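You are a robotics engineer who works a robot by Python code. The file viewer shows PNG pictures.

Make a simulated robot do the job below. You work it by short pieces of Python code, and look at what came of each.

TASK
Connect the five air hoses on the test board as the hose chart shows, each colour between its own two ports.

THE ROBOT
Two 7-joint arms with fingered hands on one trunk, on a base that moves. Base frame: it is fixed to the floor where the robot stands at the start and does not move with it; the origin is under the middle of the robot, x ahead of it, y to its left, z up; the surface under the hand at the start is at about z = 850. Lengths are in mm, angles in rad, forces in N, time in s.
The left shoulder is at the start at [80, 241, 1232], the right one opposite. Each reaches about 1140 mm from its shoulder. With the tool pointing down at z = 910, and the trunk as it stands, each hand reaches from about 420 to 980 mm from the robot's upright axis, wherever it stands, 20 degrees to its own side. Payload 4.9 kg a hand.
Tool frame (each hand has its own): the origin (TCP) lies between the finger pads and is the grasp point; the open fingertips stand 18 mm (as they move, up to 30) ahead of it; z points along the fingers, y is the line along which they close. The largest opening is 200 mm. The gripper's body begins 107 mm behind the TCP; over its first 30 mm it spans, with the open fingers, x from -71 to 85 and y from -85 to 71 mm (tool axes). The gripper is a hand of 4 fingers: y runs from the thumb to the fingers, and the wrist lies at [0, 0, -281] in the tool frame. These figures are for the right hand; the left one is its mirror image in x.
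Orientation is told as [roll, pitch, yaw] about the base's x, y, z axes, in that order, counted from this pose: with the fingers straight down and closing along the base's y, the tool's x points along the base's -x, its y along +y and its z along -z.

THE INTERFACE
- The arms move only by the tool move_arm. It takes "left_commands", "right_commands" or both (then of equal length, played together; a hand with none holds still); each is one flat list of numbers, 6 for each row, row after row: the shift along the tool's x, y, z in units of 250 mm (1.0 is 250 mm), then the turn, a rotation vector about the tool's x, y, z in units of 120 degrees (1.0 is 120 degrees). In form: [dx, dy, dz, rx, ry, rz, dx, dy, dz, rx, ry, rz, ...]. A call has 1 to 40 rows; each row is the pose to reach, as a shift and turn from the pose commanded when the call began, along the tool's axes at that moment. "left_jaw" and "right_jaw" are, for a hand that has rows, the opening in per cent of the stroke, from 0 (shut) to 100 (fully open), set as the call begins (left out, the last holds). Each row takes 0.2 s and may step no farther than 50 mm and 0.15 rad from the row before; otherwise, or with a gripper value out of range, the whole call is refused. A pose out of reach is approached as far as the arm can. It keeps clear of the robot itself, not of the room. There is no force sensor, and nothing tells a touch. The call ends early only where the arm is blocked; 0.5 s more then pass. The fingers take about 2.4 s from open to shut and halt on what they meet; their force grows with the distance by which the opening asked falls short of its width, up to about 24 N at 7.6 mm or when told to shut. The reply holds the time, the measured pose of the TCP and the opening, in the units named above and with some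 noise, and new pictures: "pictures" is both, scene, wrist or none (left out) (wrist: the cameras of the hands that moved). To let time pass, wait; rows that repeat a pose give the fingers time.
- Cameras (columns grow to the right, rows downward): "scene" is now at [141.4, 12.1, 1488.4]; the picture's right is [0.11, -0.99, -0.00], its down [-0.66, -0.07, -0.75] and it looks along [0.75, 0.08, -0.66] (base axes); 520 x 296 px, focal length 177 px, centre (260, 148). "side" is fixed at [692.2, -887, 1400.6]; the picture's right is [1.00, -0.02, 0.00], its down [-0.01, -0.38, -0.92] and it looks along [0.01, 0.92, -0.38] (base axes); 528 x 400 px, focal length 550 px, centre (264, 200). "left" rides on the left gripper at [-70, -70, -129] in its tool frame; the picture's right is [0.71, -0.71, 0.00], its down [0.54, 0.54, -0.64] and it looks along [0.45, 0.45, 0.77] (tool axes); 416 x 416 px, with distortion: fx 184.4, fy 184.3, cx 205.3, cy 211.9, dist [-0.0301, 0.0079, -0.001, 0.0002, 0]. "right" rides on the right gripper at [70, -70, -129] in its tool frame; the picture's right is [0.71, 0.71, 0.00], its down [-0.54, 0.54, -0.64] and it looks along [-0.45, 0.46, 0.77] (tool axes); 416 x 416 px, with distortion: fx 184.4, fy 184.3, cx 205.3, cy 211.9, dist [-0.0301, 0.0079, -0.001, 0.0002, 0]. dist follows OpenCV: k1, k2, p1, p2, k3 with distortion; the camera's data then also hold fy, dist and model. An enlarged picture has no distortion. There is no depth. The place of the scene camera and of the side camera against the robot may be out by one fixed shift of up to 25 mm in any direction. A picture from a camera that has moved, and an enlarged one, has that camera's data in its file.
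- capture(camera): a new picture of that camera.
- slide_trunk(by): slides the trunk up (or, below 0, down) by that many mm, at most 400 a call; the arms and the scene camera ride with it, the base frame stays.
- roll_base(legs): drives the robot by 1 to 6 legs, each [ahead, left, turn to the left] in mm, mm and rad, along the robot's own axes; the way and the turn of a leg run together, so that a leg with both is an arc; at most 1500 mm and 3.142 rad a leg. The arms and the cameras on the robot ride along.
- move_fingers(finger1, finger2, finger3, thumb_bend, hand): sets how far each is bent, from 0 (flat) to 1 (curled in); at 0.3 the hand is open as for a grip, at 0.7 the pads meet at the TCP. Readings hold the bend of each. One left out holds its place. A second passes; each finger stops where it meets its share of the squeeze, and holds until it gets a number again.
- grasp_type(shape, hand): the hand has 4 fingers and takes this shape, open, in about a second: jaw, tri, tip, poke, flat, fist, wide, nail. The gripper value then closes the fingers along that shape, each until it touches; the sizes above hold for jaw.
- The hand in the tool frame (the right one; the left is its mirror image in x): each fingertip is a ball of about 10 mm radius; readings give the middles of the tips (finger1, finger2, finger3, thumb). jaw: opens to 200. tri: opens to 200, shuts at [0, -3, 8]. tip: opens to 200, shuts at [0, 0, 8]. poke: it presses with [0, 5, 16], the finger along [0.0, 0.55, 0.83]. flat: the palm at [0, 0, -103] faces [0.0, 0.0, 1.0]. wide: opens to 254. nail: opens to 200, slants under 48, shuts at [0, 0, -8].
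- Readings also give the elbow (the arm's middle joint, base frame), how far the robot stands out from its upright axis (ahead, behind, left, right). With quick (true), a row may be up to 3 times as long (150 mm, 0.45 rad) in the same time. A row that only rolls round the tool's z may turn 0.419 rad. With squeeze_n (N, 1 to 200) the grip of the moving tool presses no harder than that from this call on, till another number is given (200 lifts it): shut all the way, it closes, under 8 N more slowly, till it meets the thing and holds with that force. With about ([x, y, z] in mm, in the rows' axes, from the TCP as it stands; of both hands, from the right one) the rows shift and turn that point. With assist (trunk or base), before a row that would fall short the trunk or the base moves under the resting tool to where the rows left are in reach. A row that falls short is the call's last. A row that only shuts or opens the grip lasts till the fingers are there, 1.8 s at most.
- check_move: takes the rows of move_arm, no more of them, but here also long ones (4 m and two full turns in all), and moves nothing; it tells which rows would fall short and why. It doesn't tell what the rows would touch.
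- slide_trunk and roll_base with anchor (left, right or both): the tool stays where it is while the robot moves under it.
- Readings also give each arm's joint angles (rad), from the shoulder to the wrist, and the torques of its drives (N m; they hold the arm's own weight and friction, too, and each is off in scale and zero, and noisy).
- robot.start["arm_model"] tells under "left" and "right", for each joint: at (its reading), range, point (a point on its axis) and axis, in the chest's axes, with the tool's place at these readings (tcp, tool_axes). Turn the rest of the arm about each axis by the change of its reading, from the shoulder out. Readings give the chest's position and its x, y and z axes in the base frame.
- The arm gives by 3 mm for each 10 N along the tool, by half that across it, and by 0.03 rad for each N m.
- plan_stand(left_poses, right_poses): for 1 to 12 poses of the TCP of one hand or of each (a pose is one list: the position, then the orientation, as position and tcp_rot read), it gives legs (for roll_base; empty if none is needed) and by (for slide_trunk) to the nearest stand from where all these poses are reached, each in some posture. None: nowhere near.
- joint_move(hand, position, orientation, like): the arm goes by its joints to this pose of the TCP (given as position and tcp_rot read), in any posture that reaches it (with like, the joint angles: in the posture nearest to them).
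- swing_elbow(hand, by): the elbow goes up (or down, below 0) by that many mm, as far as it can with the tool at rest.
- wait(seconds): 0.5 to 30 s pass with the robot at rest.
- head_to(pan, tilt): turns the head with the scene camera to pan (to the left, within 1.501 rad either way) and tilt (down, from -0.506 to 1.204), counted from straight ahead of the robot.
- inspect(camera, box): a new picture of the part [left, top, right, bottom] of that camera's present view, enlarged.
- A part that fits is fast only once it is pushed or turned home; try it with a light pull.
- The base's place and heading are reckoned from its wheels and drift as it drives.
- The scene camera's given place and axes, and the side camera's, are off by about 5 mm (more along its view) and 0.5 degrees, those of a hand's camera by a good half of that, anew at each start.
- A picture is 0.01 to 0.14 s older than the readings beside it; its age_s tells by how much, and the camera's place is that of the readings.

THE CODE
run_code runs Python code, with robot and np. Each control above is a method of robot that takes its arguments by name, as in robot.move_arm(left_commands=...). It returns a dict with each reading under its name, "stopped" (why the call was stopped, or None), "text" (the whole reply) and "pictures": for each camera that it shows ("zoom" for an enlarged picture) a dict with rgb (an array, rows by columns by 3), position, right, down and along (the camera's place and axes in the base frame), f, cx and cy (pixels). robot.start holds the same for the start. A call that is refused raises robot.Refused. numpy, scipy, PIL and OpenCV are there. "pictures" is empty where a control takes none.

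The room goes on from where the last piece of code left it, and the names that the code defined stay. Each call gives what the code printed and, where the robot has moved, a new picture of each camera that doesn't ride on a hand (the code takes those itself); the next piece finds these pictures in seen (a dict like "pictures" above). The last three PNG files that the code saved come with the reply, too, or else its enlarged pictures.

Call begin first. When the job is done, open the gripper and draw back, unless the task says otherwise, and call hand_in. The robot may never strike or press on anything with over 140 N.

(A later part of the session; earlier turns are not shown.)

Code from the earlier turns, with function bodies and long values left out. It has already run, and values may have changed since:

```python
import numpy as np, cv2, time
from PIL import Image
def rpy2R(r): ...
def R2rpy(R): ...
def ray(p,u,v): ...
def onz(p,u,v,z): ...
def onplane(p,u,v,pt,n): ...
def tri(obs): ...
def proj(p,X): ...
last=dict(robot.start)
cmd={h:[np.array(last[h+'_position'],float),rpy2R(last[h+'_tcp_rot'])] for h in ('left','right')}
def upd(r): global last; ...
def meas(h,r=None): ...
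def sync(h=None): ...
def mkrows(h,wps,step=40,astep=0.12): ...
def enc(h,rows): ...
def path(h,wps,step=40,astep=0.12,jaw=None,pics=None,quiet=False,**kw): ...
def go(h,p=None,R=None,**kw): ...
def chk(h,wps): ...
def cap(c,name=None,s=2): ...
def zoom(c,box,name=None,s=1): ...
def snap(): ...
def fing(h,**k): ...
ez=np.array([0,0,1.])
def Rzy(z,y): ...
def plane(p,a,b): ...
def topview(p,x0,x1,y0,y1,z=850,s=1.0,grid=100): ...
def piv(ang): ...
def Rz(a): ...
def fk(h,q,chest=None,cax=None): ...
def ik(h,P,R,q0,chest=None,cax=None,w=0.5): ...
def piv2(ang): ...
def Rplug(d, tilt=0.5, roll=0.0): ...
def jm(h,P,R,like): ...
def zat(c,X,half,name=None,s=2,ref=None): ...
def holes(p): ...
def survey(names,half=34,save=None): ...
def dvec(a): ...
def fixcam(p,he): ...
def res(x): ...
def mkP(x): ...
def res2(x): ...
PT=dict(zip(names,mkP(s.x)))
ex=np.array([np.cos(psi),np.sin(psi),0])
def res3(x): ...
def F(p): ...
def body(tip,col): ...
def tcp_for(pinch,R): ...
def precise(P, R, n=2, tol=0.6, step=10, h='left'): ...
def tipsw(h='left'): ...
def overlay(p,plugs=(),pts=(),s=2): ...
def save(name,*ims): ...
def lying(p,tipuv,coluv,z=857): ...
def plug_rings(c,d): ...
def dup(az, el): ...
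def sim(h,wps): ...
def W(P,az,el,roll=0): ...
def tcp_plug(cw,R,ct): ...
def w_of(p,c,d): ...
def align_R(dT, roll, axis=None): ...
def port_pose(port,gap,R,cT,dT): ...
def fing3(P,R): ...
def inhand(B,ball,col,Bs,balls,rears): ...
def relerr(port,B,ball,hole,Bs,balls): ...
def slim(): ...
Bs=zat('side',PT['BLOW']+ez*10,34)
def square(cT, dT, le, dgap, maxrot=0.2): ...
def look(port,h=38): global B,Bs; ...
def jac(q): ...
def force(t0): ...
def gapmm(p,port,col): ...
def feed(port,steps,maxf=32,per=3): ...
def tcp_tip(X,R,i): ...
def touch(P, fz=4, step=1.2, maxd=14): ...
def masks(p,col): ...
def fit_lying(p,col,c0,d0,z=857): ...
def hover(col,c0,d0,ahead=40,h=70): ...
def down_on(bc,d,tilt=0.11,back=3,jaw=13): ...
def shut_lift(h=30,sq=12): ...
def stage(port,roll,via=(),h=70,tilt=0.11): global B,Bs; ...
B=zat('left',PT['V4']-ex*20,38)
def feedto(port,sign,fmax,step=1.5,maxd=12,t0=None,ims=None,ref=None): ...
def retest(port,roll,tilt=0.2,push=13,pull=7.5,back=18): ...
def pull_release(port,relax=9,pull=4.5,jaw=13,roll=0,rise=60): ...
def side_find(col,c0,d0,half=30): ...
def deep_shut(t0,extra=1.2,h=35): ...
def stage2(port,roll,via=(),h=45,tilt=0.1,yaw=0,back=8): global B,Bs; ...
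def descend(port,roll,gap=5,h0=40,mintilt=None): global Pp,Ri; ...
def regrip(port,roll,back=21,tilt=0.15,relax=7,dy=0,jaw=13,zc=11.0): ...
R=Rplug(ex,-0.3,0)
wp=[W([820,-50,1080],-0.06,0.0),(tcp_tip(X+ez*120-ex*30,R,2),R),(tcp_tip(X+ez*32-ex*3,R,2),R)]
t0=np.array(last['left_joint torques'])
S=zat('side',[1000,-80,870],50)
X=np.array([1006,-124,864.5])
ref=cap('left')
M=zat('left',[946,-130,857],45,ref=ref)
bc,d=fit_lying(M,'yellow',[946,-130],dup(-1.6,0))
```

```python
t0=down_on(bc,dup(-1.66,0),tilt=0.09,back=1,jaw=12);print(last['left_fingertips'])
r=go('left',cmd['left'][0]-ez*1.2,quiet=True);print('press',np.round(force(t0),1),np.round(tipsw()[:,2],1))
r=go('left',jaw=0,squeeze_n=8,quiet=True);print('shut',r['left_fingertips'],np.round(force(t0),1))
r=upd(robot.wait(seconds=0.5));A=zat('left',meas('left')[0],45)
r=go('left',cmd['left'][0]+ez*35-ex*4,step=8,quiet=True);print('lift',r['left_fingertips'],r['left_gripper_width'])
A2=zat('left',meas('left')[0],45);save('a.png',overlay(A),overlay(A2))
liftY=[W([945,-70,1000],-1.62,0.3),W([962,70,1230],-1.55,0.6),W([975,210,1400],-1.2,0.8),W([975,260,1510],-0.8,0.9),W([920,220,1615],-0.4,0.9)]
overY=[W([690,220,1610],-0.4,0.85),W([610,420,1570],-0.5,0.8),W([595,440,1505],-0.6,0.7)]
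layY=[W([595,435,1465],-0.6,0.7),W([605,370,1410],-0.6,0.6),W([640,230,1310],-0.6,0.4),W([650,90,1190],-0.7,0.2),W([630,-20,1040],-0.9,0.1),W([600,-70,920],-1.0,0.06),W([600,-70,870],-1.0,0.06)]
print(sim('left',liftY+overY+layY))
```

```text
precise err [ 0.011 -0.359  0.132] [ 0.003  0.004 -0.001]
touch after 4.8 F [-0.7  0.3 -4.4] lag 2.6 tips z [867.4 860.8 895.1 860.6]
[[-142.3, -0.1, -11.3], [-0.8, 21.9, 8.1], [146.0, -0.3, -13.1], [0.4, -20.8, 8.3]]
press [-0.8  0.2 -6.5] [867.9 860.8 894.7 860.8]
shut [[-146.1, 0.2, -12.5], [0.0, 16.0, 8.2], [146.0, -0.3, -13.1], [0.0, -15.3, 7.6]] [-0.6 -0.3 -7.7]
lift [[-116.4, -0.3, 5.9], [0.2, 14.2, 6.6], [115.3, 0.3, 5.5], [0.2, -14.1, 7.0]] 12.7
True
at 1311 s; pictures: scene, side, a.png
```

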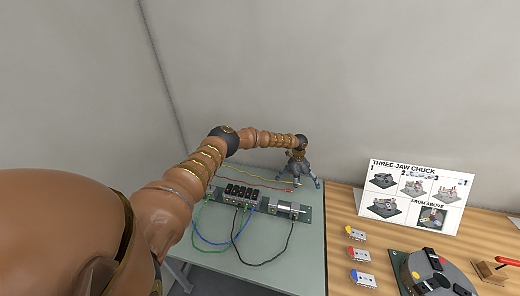

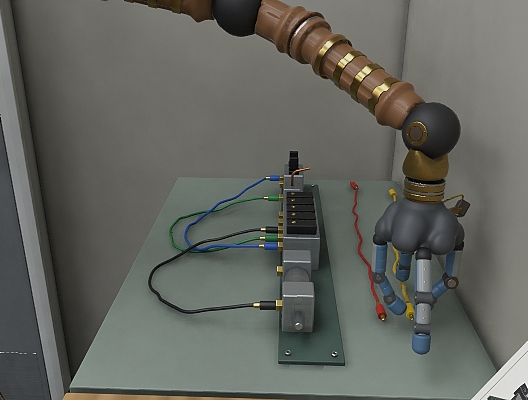

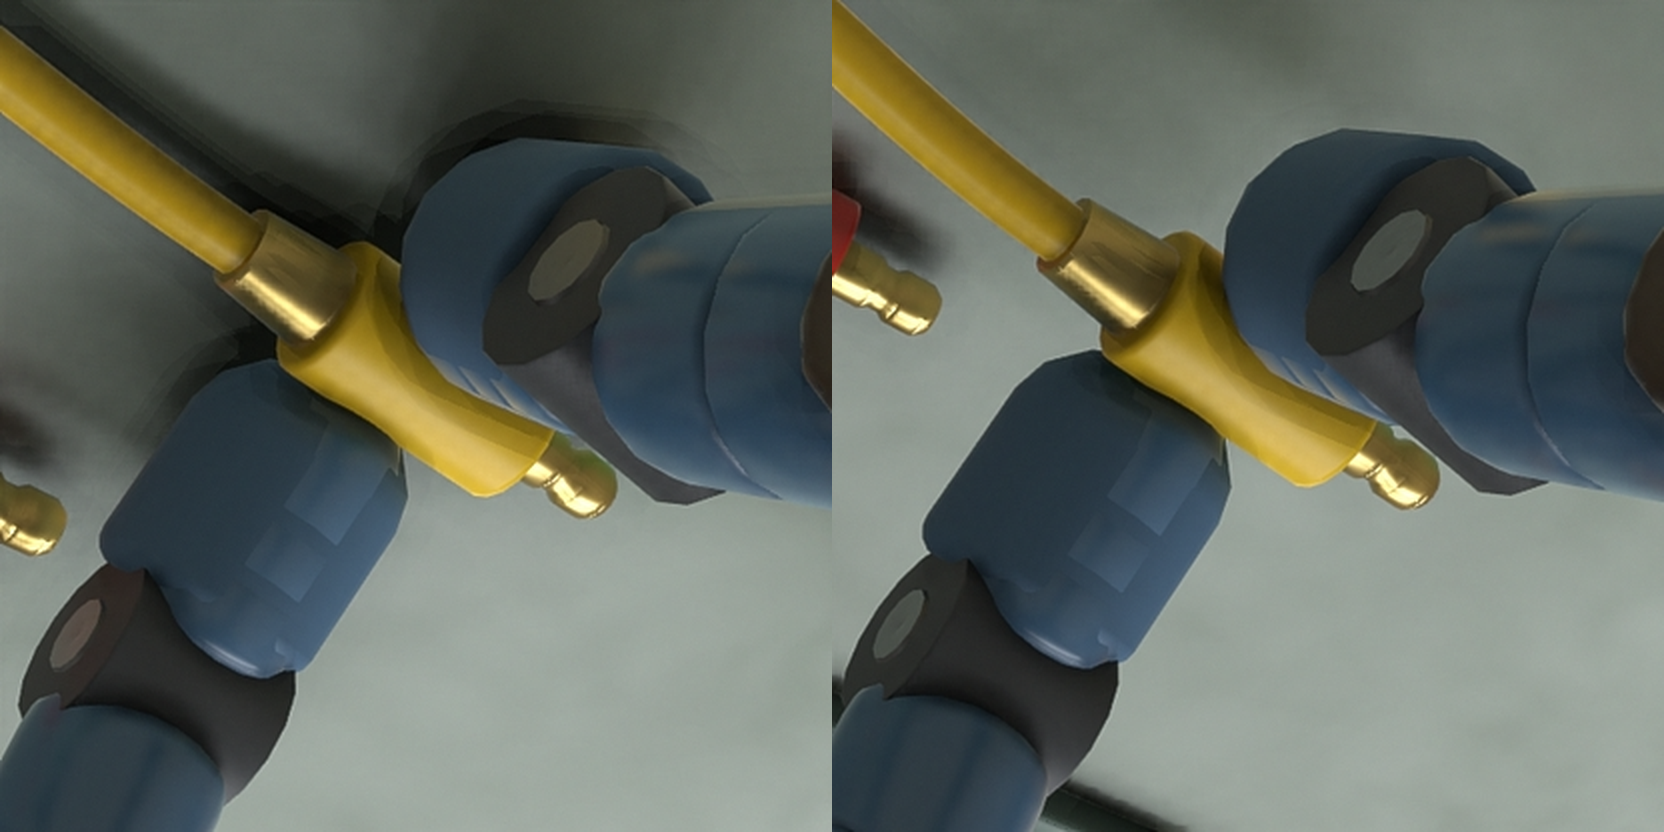

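```python
r=path('left',liftY[:2],step=30,astep=0.08)
r=path('left',liftY[2:],step=24,astep=0.07);print(r['left_fingertips'],r['left_joint angles'])
h2=zat('left',meas('left')[0],45)
save('a.png',overlay(A2),overlay(h2))
```

```text
left at [ 962.3   68.7 1228.5] rpy [0.003 0.598 1.533] err [ 0.3 -1.3 -1.5] 0.003 w 12.7 t 1313.7
left at [ 920.6  219.9 1614.8] rpy [0.004 0.896 2.679] err [ 0.6 -0.1 -0.2] 0.007 w 12.6 t 1319.6
[[-115.1, -0.8, 6.6], [0.2, 14.2, 6.6], [115.3, 0.3, 5.5], [0.2, -14.1, 7.0]] [1.534, 1.946, -1.094, 1.672, 1.892, -1.079, -1.407]
at 1321 s; pictures: scene, side, a.png
```

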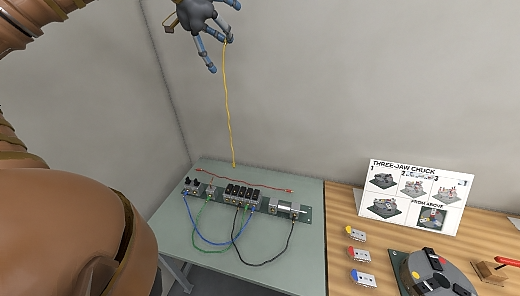

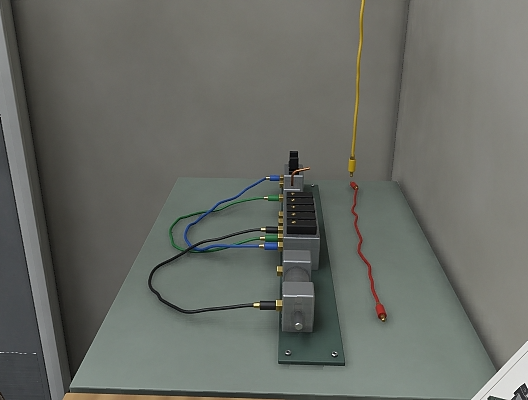

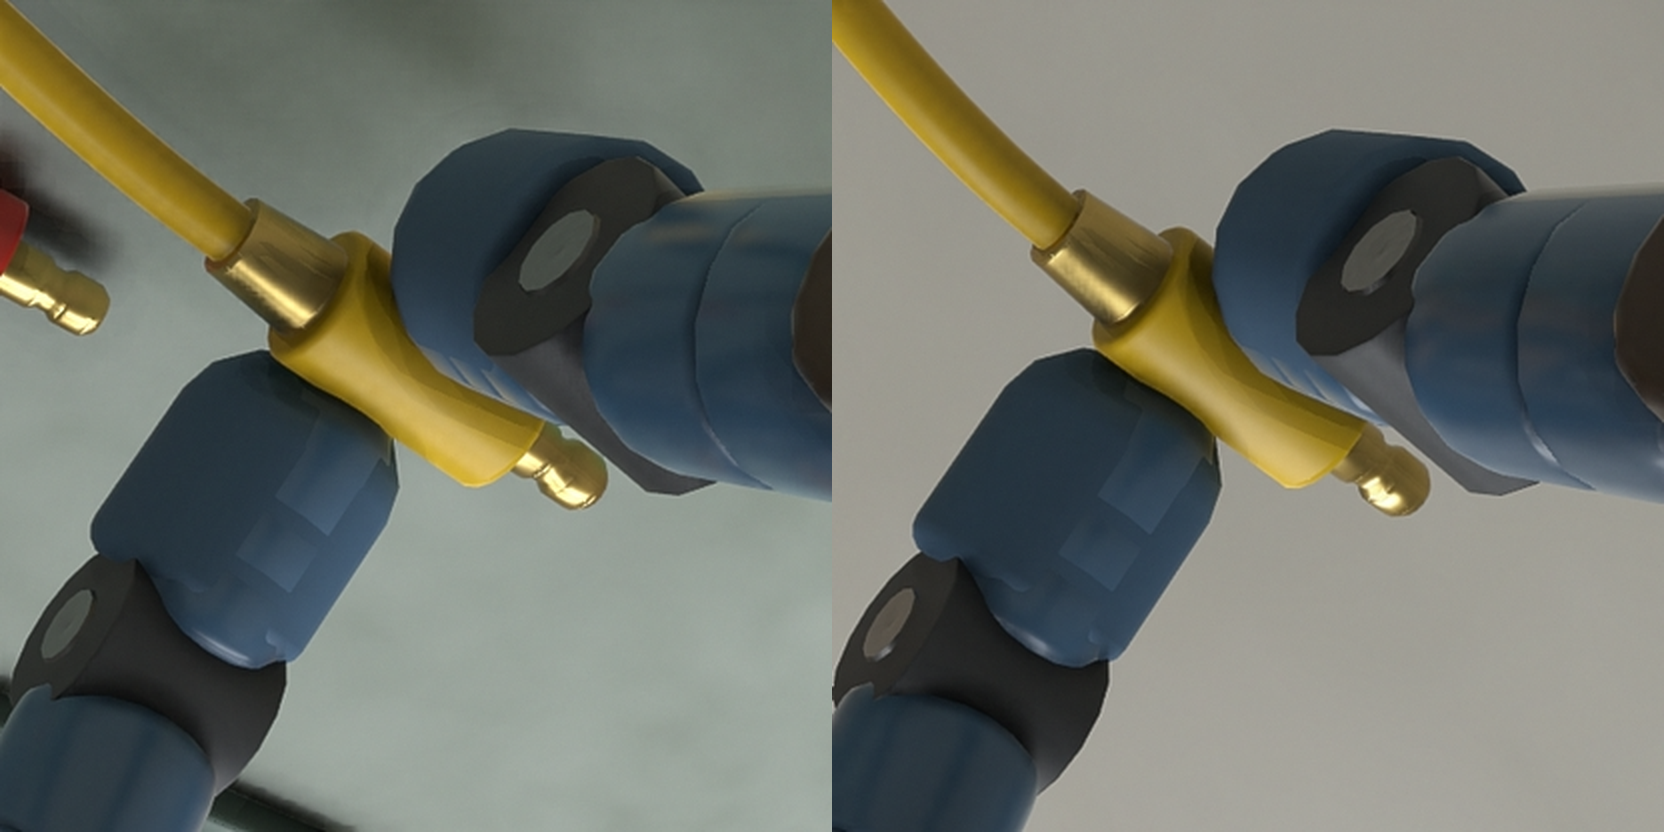

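```python
r=path('left',overY,step=20,astep=0.06);r=upd(robot.wait(seconds=0.8));s0=cap('side')
r=path('left',layY[:2],step=12,astep=0.05);s1=cap('side');print(r['left_fingertips'],r['left_joint angles'])
Image.fromarray(np.hstack([overlay(s)[150:600,200:700] for s in (s0,s1)])).save('a.png')
```

```text
left at [ 596.8  440.4 1505. ] rpy [-0.002  0.696  2.481] err [1.8 0.4 0. ] 0.004 w 12.2 t 1328.5
left at [ 606.6  370.3 1409.3] rpy [0.001 0.597 2.482] err [ 1.6  0.3 -0.7] 0.003 w 0.0 t 1333.1
[[-116.1, -0.3, 6.5], [0.3, 8.0, 7.6], [116.5, 0.1, 6.1], [0.5, -6.1, 7.9]] [1.826, 1.196, -0.634, 2.185, 1.85, -1.943, -1.611]
at 1333 s; pictures: scene, side, a.png
```

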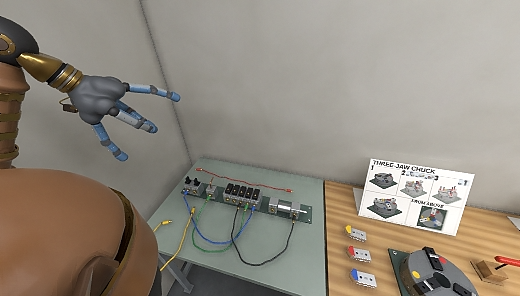

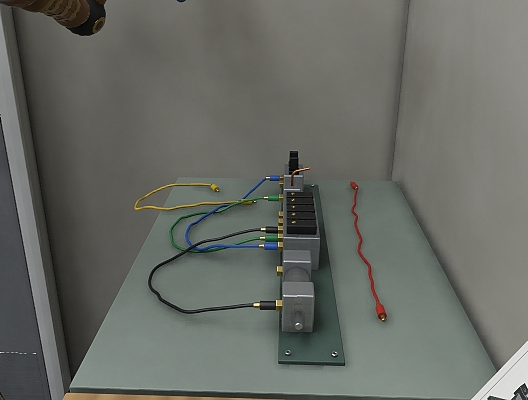

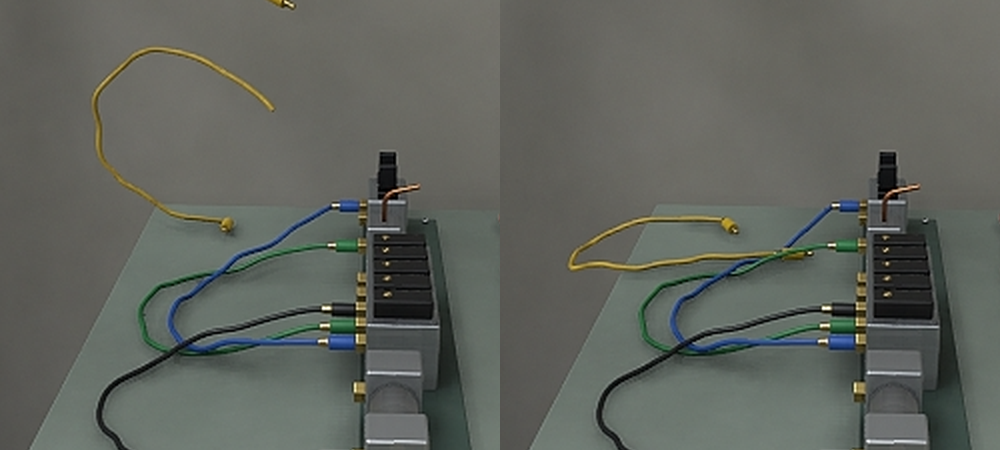

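```python
wp=[W([650,380,1300],-0.4,0.3),W([640,420,1120],0,0.1)]
if sim('left',wp):
    r=path('left',wp,step=25,jaw=13);r=upd(robot.wait(seconds=1));print(r['left_joint angles'])
    ref=cap('left');save('c.png',overlay(ref),topview(F(ref),380,800,200,620,857,2.0,20))
    S=zat('side',[600,400,860],60);save('a.png',overlay(S))
```

```text
left hand would fall short: row 2 (row 2: joint 1, 6 at its end (1 is at the shoulder); short by 42.0 mm and 0.105 rad; another posture of the arm reaches the last pose; with assist the robot looks for a place from which the rows are in reach)
left fingertips at the last pose, as now bent (base frame): [[527.0, 428.0, 1102.0], [642.0, 413.0, 1111.0], [758.0, 413.0, 1125.0], [643.0, 427.0, 1111.0]]
at 1333 s; pictures: scene, side
```

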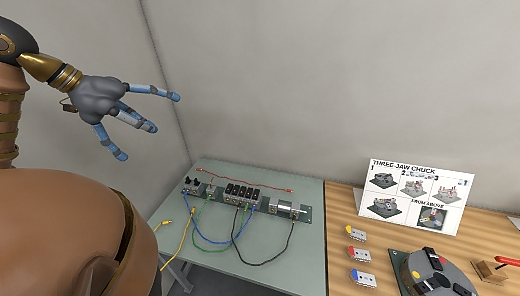

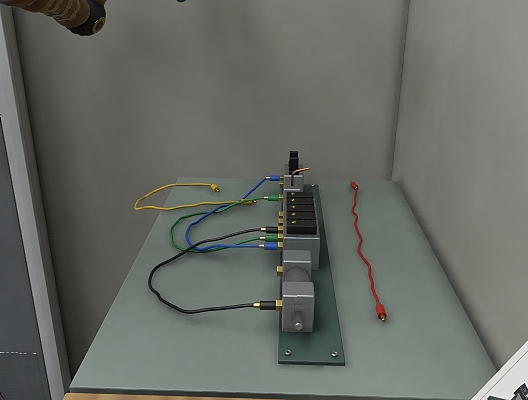

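```python
wp=[W([700,280,1290],-0.5,0.3),W([720,260,1130],-0.2,0.1),W([670,400,1060],0,0.1)]
if sim('left',wp):
    r=path('left',wp,step=25,jaw=13);r=upd(robot.wait(seconds=1));print(r['left_joint angles'])
    ref=cap('left');save('c.png',overlay(ref),topview(F(ref),380,800,200,620,857,2.0,20))
    S=zat('side',[600,400,860],60);save('a.png',overlay(S))
```

```text
left at [ 672.7  401.1 1058.8] rpy [0.002 0.105 3.077] err [ 2.7  1.1 -1.2] 0.007 w 26.1 t 1338.3
[1.862, 0.97, -1.382, 2.094, 1.068, -1.901, -1.278]
at 1339 s; pictures: scene, side, c.png, a.png
```

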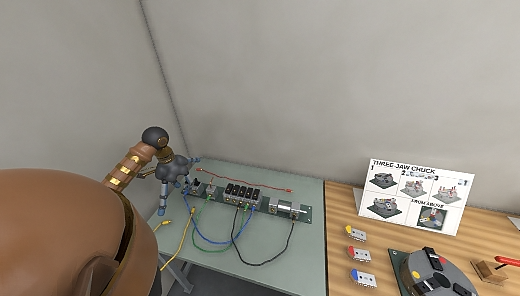

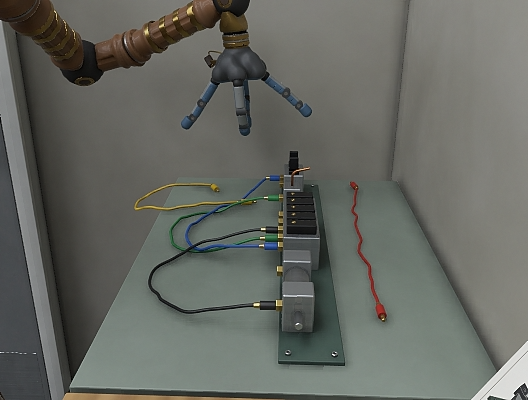

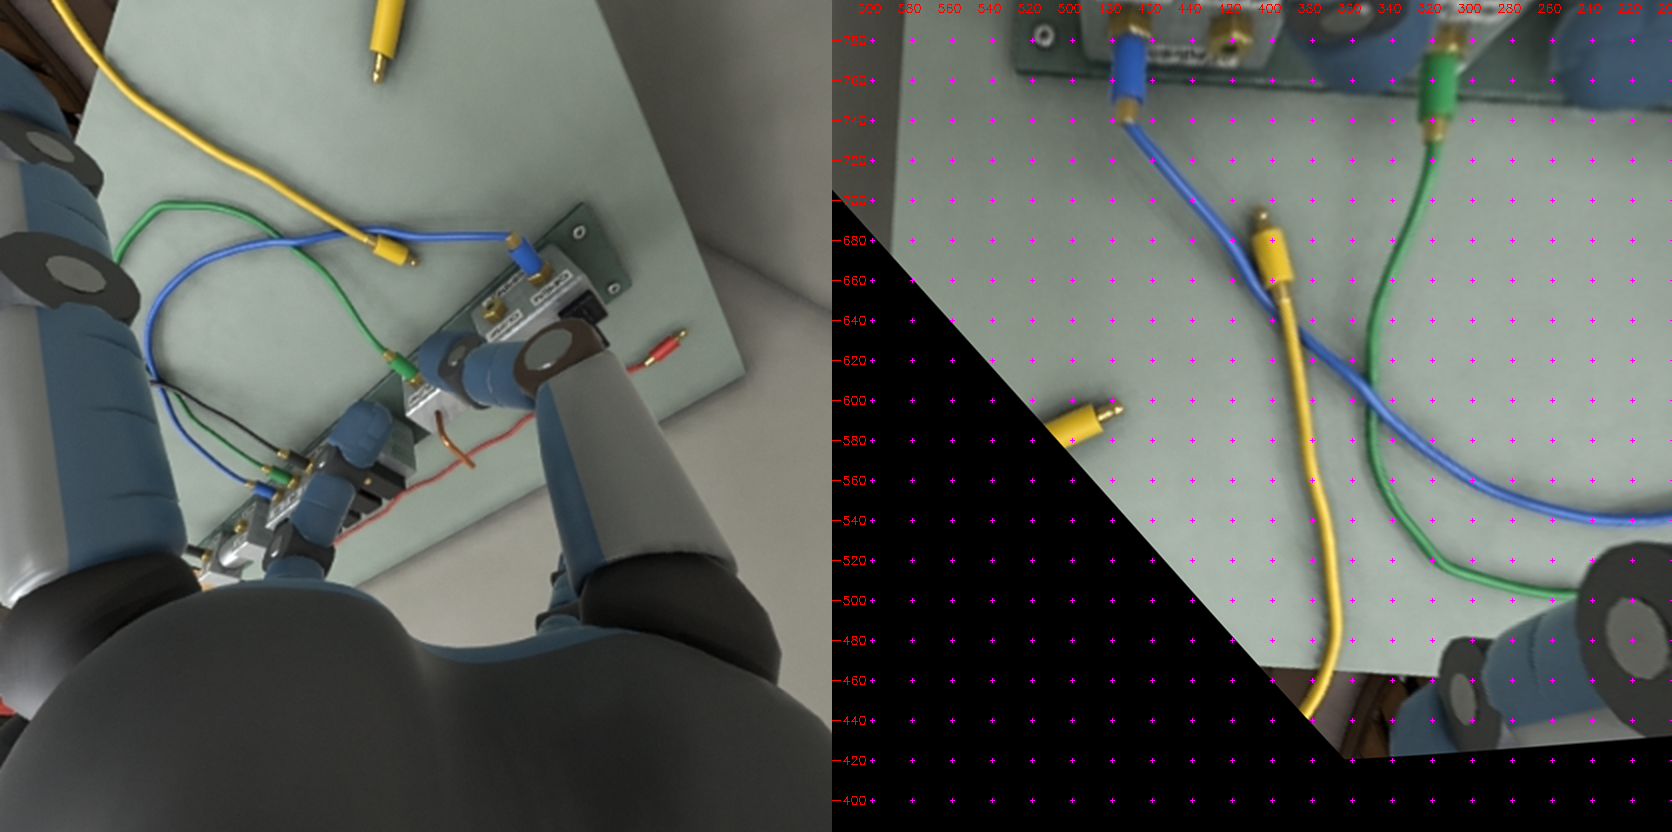

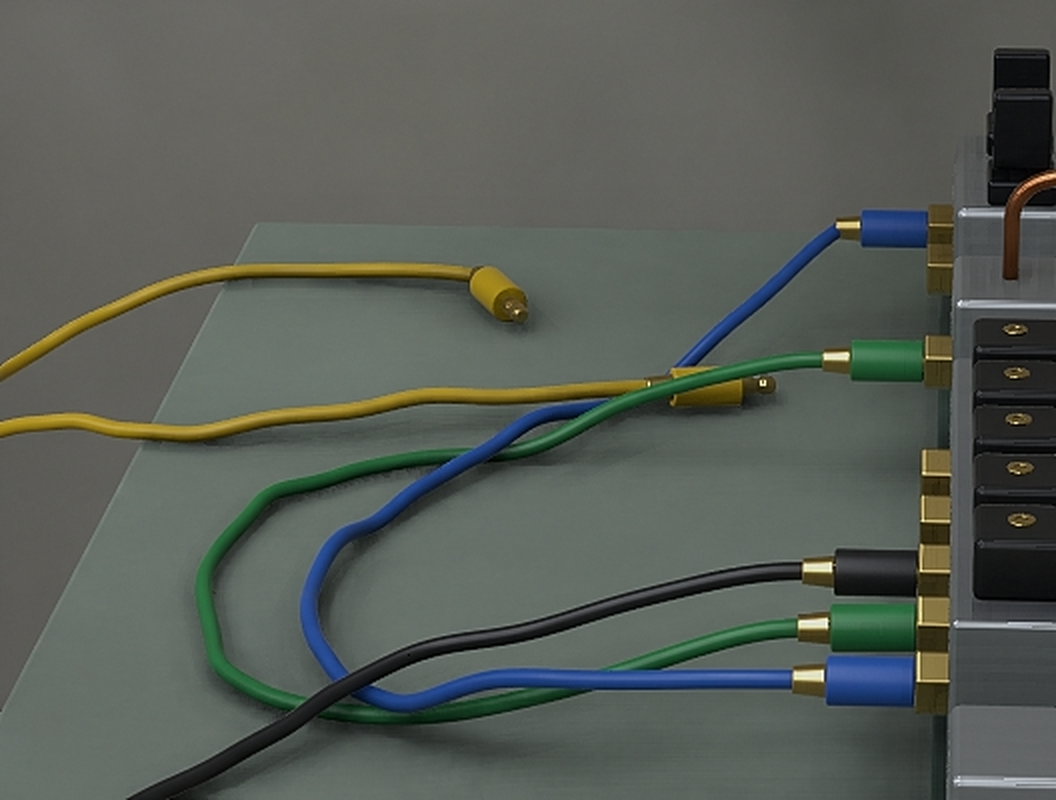

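```python
r=upd(robot.swing_elbow(hand='left',by=300));print(r['left_joint angles'],r['left_elbow'],r['stopped']);print(meas('left')[0]-cmd['left'][0])
wp=[W([620,460,1020],-0.7,0.1),W([600,470,940],-1.17,0.1)]
print(sim('left',wp+[W([587,497,866],-1.17,0.1),W([600,480,1020],-1.0,0.1),W([620,380,1060],-0.5,0.1),W([650,260,1020],-0.06,0.12,0.25)]))
```

```text
[1.862, 0.97, -1.382, 2.094, 1.07, -1.901, -1.278] [271.5, 505.8, 1181.6] None
[ 2.9  0.9 -1.2]
left hand would fall short: row 1, 2, 3, 4, 5, 6 (row 1: joint 1, 6 at its end (1 is at the shoulder); short by 70.0 mm and 0.541 rad; another posture of the arm reaches the last pose; with assist the robot looks for a place from which the rows are in reach)
left fingertips at the last pose, as now bent (base frame): [[513.0, 280.0, 1010.0], [649.0, 237.0, 1017.0], [794.0, 246.0, 1049.0], [655.0, 280.0, 1006.0]]
False
at 1340 s; pictures: scene, side
```

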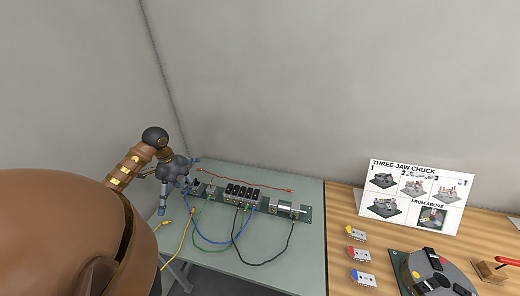

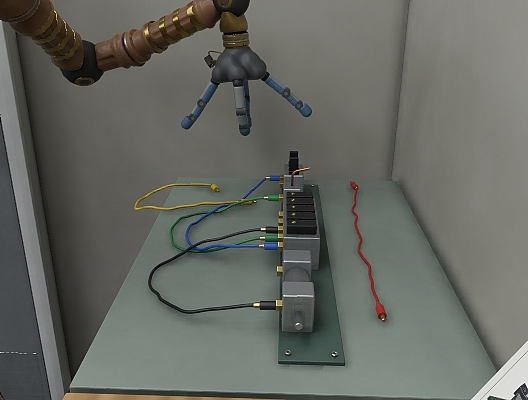

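```python
r=path('left',[W([720,200,1060],0,0.1)],step=30)
r=upd(robot.swing_elbow(hand='left',by=350));print(r['left_joint angles'],r['left_elbow'],r['stopped']);print(meas('left')[0]-cmd['left'][0]);sync('left')
wp=[W([660,380,1030],-0.5,0.1),W([620,460,1000],-1.0,0.1),W([600,470,940],-1.17,0.1)]
print(sim('left',wp+[W([587,497,866],-1.17,0.1),W([600,480,1020],-1.0,0.1),W([620,380,1060],-0.5,0.1),W([650,260,1020],-0.06,0.12,0.25)]))
```

```text
left at [ 721.6  198.7 1059. ] rpy [-0.006  0.1    3.078] err [ 1.6 -1.3 -1. ] 0.007 w 26.1 t 1342.0
[1.464, 1.529, -1.766, 2.169, 1.339, -1.375, -0.602] [441.3, 529.2, 1403.4] None
[ 1.2 -0.9 -0.9]
True
at 1345 s; pictures: scene, side
```

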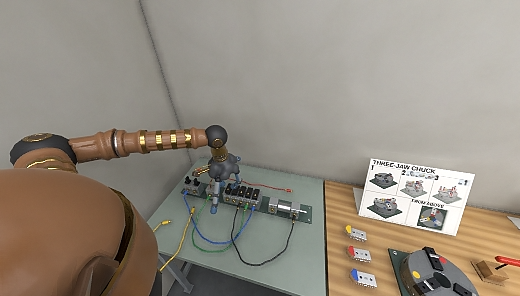

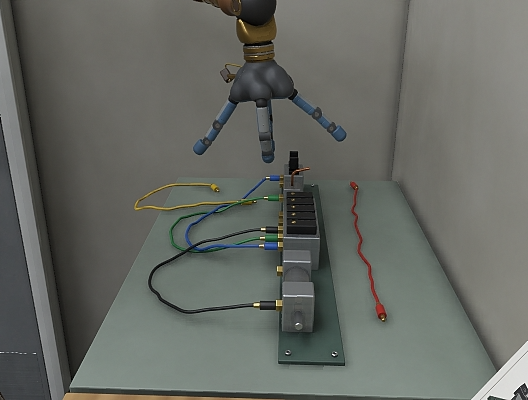

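```python
r=upd(robot.swing_elbow(hand='left',by=100));print(r['left_joint angles'],r['left_elbow']);sync('left')
r=path('left',wp,step=25);r=upd(robot.wait(seconds=0.5));print(r['left_joint angles'],r['left_elbow'])
ref=cap('left');M=zat('left',[587,497,857],45,ref=ref)
bc,d=fit_lying(M,'yellow',[587,497],dup(-1.17,0));save('a.png',overlay(M,[(bc,d)]),overlay(ref))
```

```text
[1.464, 1.529, -1.766, 2.169, 1.339, -1.375, -0.602] [441.3, 529.2, 1403.4]
left at [597.9 470.4 940.1] rpy [0.01  0.101 1.915] err [-2.1  0.4  0.1] 0.01 w 26.1 t 1350.9
[1.862, 1.716, -2.183, 1.95, 1.581, -0.892, -2.492] [265.9, 579.4, 1463.6]
plug [590.239 500.273 857.   ] [ 0.408 -0.913  0.   ] score 9369
at 1351 s; pictures: scene, side, a.png
```

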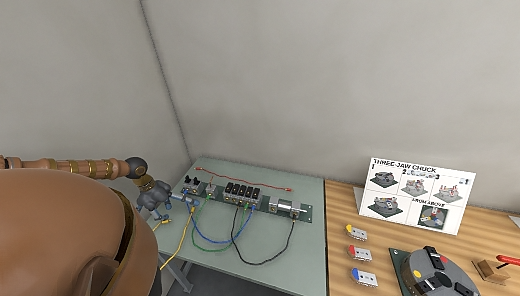

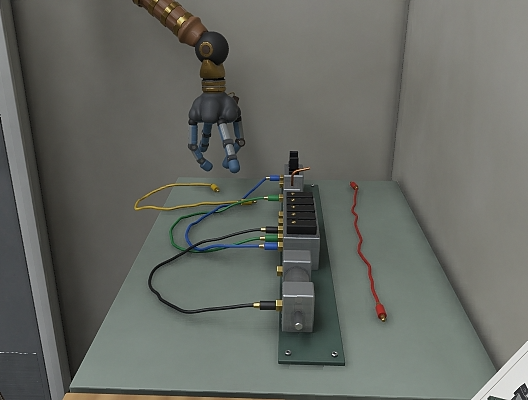

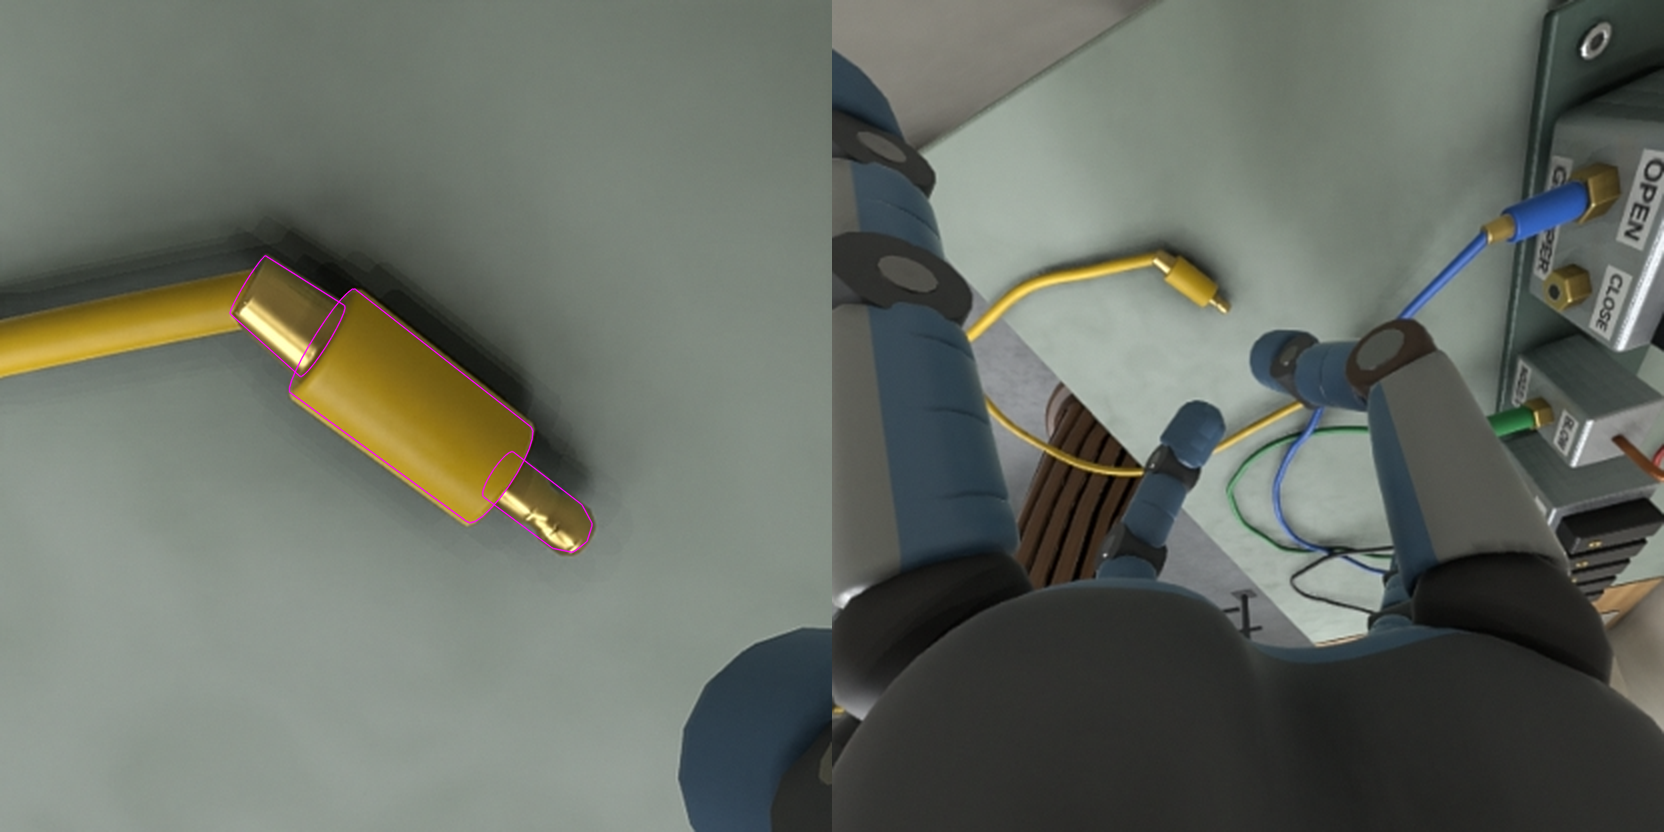

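```python
def soft_pick(bc,d,tilt=0.1,back=1,jaw=13,sq=9,h=25):
    t0=down_on(bc,d,tilt=tilt,back=back,jaw=jaw);print(last['left_fingertips'])
    r=go('left',cmd['left'][0]-ez*1.2,quiet=True);print('press',np.round(force(t0),1),np.round(tipsw()[:,2],1))
    r=go('left',jaw=0,squeeze_n=sq,quiet=True);print('shut',r['left_fingertips'],np.round(force(t0),1))
    r=upd(robot.wait(seconds=0.5));A=zat('left',meas('left')[0],45)
    r=go('left',cmd['left'][0]+ez*h,step=8,quiet=True);print('lift',r['left_fingertips'],r['left_gripper_width'],r['left_joint angles'])
    A2=zat('left',meas('left')[0],45);save('a.png',overlay(A),overlay(A2))
soft_pick(bc,d,tilt=0.13,back=0)
```

```text
precise err [0.084 0.88  0.668] [0.    0.007 0.   ]
touch after 3.6 F [ 0.3 -0.5 -3.2] lag 3.2 tips z [861.5 862.7 902.1 862.7]
[[-139.9, 0.3, -8.2], [-0.3, 22.5, 8.3], [145.1, -0.6, -13.1], [0.3, -22.5, 8.3]]
press [ 0.2 -0.6 -9.3] [861.5 862.5 901.9 862.6]
shut [[-139.9, 0.3, -8.2], [0.1, 15.8, 7.2], [145.1, -0.6, -13.1], [0.4, -15.2, 8.1]] [-0.9 -1.1 -9.9]
lift [[-119.5, 0.5, 5.1], [-1.0, 13.7, 6.9], [129.6, 0.5, 0.2], [-0.9, -13.3, 6.5]] 12.5 [1.859, 1.663, -2.278, 1.831, 1.618, -0.791, -2.546]
at 1361 s; pictures: scene, side, a.png
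```

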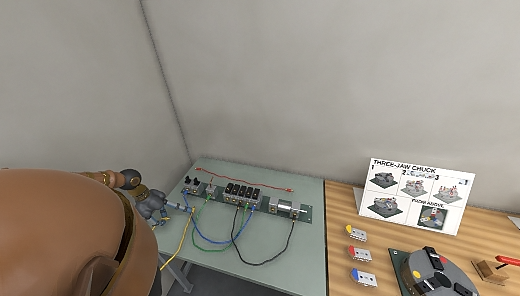

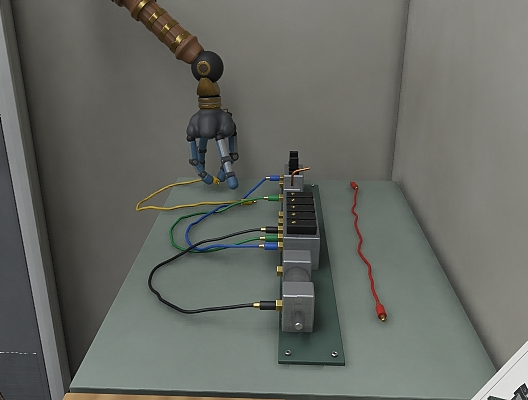

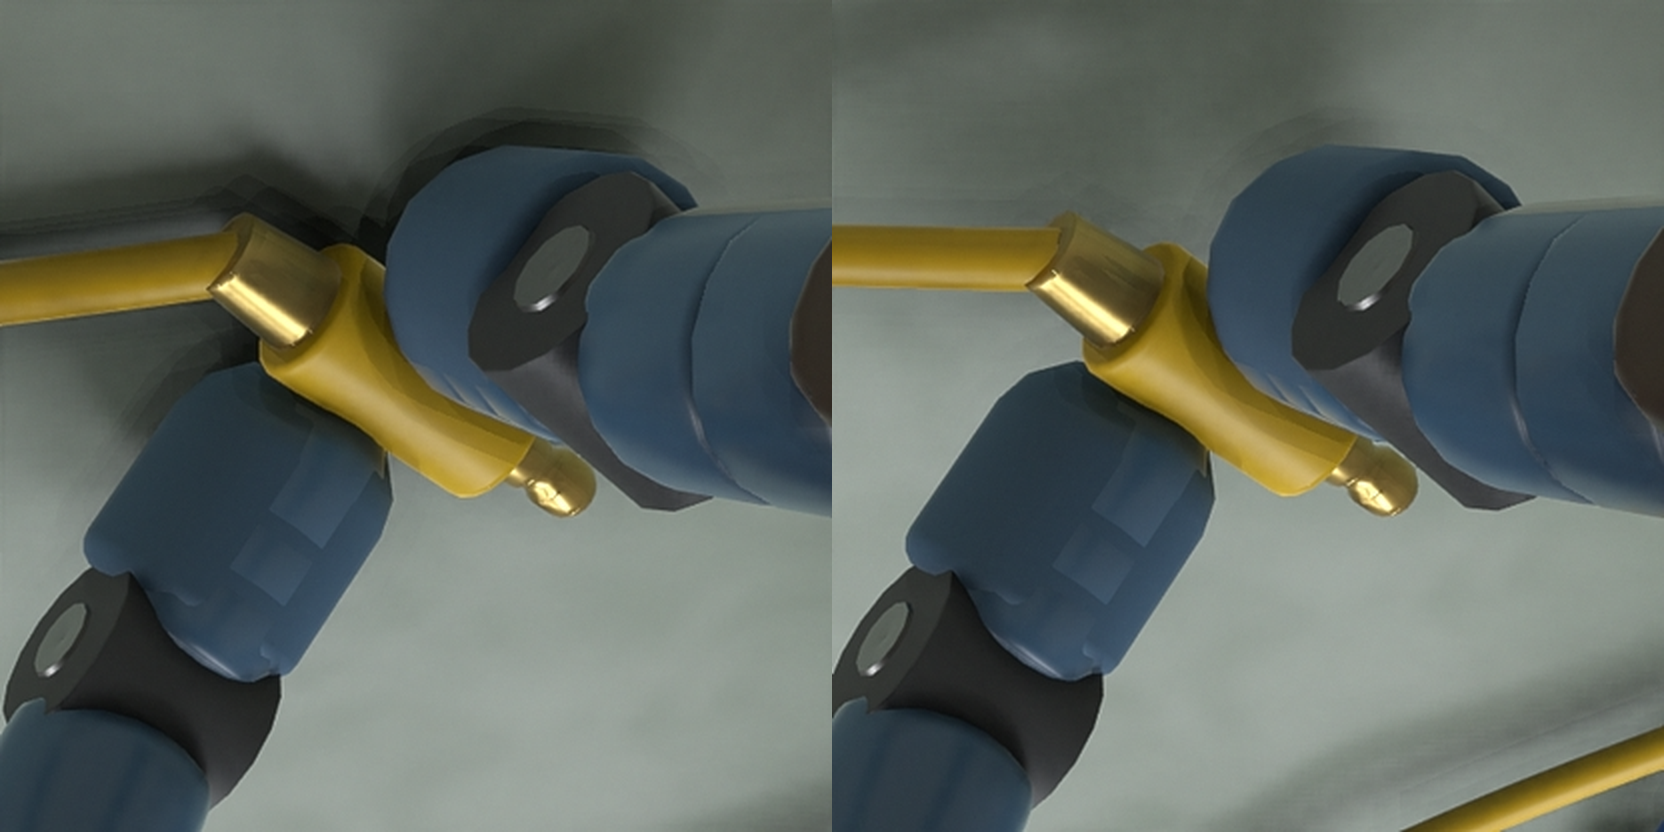

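```python
via=[W([620,490,960],-0.9,0.12),W([665,450,1040],-0.3,0.12),W([685,340,1050],-0.06,0.12,0.1),W([690,250,1010],-0.06,0.13,0.25)]
if sim('left',via):
    r=path('left',via,step=24,astep=0.1);print(r['left_fingertips']);s1=cap('side','b.png')
    for i in range(3): r=fing('left',finger1=0.0,finger3=0.0)
    PT['V2']=np.array([743.2,196.3,893.2])
    stage2('V2',0.25,h=45,tilt=0.13,back=6)
```

```text
left at [ 689.8  251.5 1009.9] rpy [0.254 0.128 3.02 ] err [-0.2  1.5 -0.1] 0.005 w 12.5 t 1366.1
[[-116.1, -0.4, 7.0], [-1.0, 13.7, 6.9], [129.6, 0.5, 0.2], [-0.9, -13.3, 6.5]]
{'finger1': 0.0, 'finger3': 0.0} [[-126.0, 0.1, 0.8], [-1.0, 13.7, 6.9], [125.6, 0.1, 3.1], [-0.9, -13.3, 6.5]] [0.19, 0.69, 0.18, 0.68] 111.8
{'finger1': 0.0, 'finger3': 0.0} [[-135.5, 0.1, -6.4], [-1.0, 13.7, 6.9], [125.6, 0.1, 3.1], [-0.9, -13.3, 6.5]] [0.13, 0.69, 0.18, 0.68] 121.7
{'finger1': 0.0, 'finger3': 0.0} [[-139.8, 0.9, -9.8], [-1.0, 13.7, 6.9], [125.6, 0.0, 2.0], [-0.9, -13.3, 6.5]] [0.0, 0.69, 0.19, 0.68] 127.0
left at [707.5 213.8 947.2] rpy [0.254 0.115 3.12 ] err [ 0.719  1.293 -0.753] 0.013 w 127.0 t 1372.2
[[-139.8, 0.9, -9.8], [-1.0, 13.7, 6.9], [125.6, 0.0, 2.0], [-0.9, -13.3, 6.5]] [1.443, 1.714, -2.199, 2.059, 1.492, -0.681, -0.754]
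at 1373 s; pictures: scene, side, b.png, a.png
```

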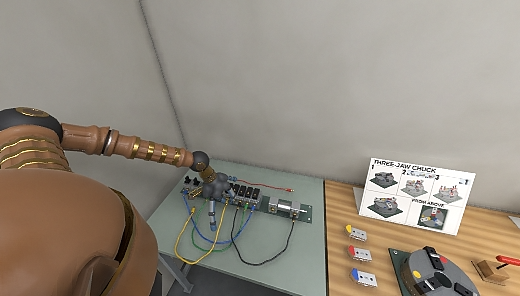

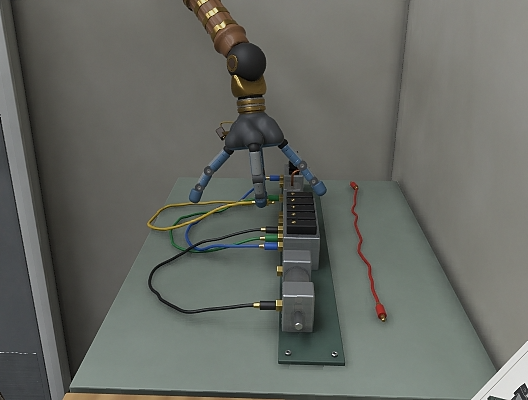

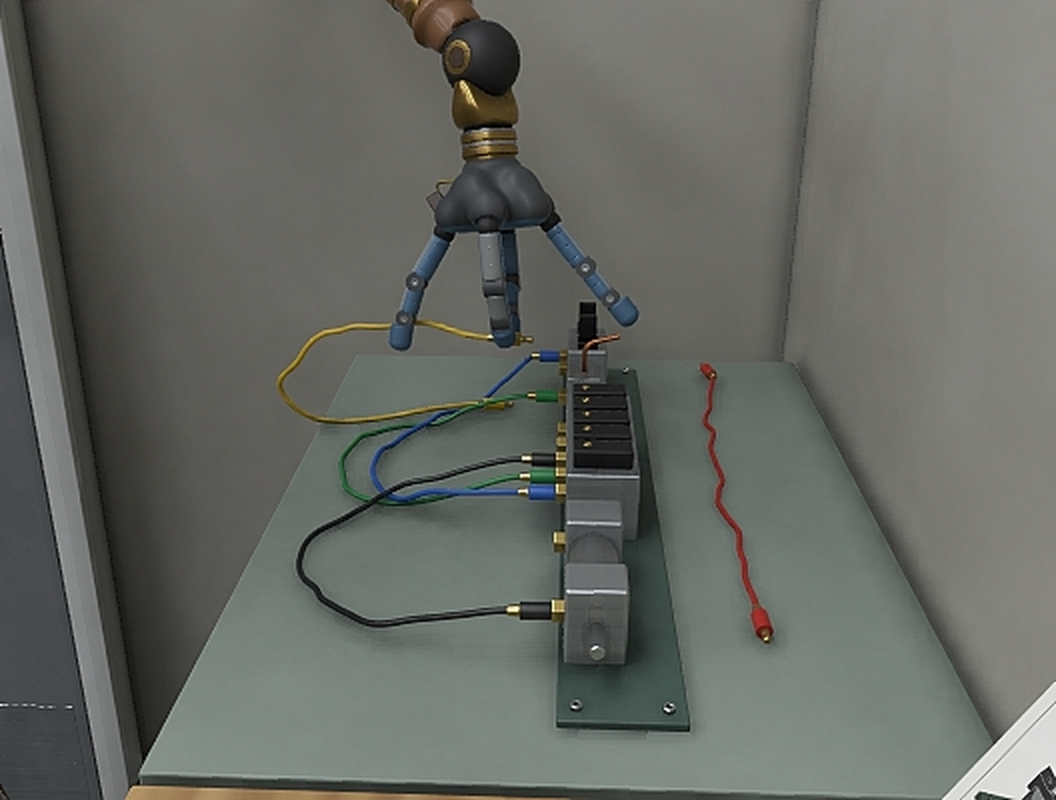

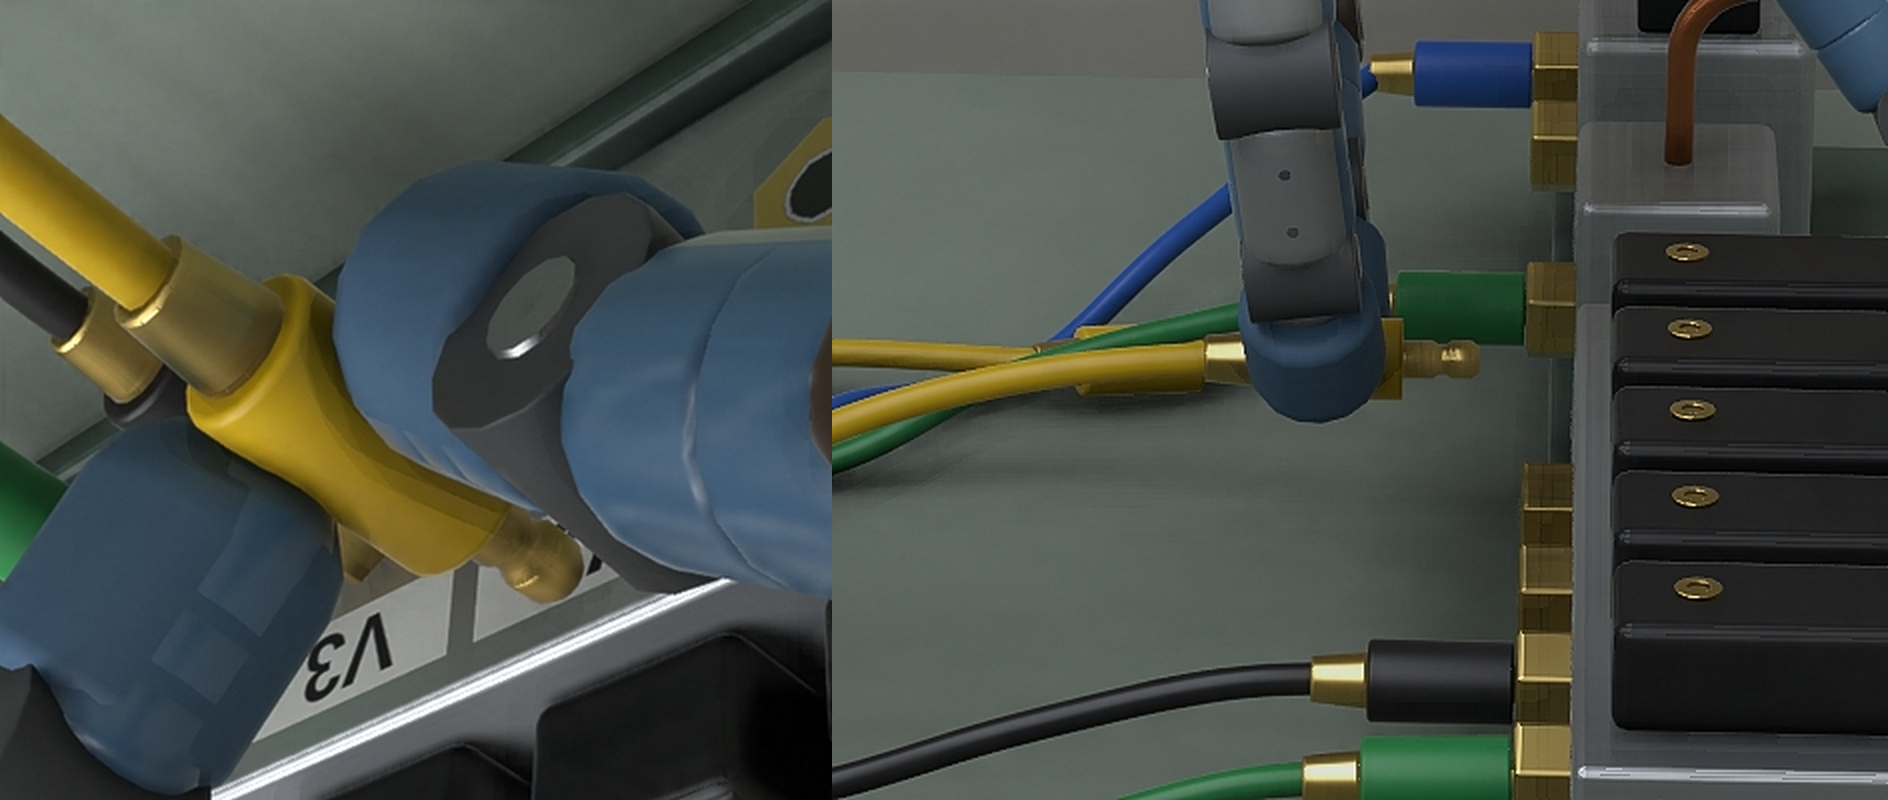

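```python
cT,dT=inhand(B,(546,566),(147,281),Bs,(1461-832,359),(1205-832,357))
r=fing('left',finger3=0.0)
if last['left_fingertips'][2][0]<130:
    r=fing('left',finger3=0.23);r=fing('left',finger3=0.0);r=fing('left',finger3=0.0)
print(r['text'][-500:])
```

```text
in hand c [ 1.083  1.22  12.981] d [ 0.993 -0.     0.118] miss [0.3, 0.3] world d (board) [1.    0.009 0.002] plane angle 70.0
{'finger3': 0.0} [[-139.8, 0.9, -9.8], [-1.0, 13.7, 6.9], [130.4, -0.8, -3.0], [-0.9, -13.3, 6.5]] [0.0, 0.69, 0.16, 0.68] 127.0
, -0.6, 8.8], [-0.2, -11.5, 5.4]]
right_joint angles: [1.81, 1.684, -1.625, 1.222, 1.868, -1.759, -1.642]
right_joint torques: [-2.68, 39.11, 16.49, 1.38, 0.38, -0.37, 0.28]
right_elbow: [-106.5, -725.2, 1471.9]
trunk travel left (down, up): [-443.0, 397.0]
robot x, y, heading: [79.3, -69.6, -0.3]
stands out: [655.0, 300.0, 761.0, 1010.0]
chest position: [82.3, -73.6, 1423.3]
chest axes: [[0.9558, -0.2941, -0.0022], [0.2941, 0.9558, 0.0012], [0.0017, -0.0018, 1.0]]
head pan, tilt: [0.499, 0.651]
at 1374 s; pictures: scene, side
```

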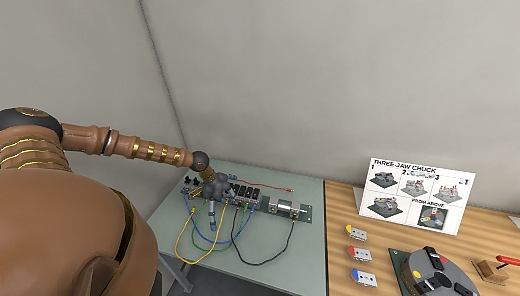

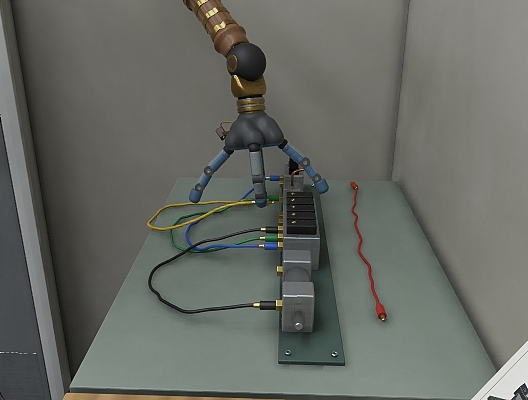

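```python
def flat3(n=4):
    for i in range(n):
        t=last['left_fingertips']
        if t[2][0]>137.5 and t[0][0]<-134: break
        r=fing('left',finger1=0.0,finger3=0.0)
flat3()
descend('V2',0.25,gap=3,h0=28,mintilt=0.13)
```

```text
{'finger1': 0.0, 'finger3': 0.0} [[-139.8, 0.9, -9.8], [-1.0, 13.7, 6.9], [138.4, 0.4, -9.0], [-0.9, -13.3, 6.5]] [0.0, 0.69, 0.06, 0.68] 127.0
tilt 0.119 0.13 f3 [[ 755.035  226.208 1008.053]
 [ 803.024  215.37   977.075]
 [ 847.154  200.512  931.081]]
F [ 0.  -0.1 -0.7] [[-139.8, 0.9, -9.8], [-1.0, 13.7, 6.9], [138.4, 0.4, -9.0], [-0.9, -13.3, 6.5]]
precise err [ 0.438 -0.513 -0.041] [-0.002  0.009  0.006]
F [-0.1 -0.5 -1.3]
at 1380 s; pictures: scene, side, a.png
```

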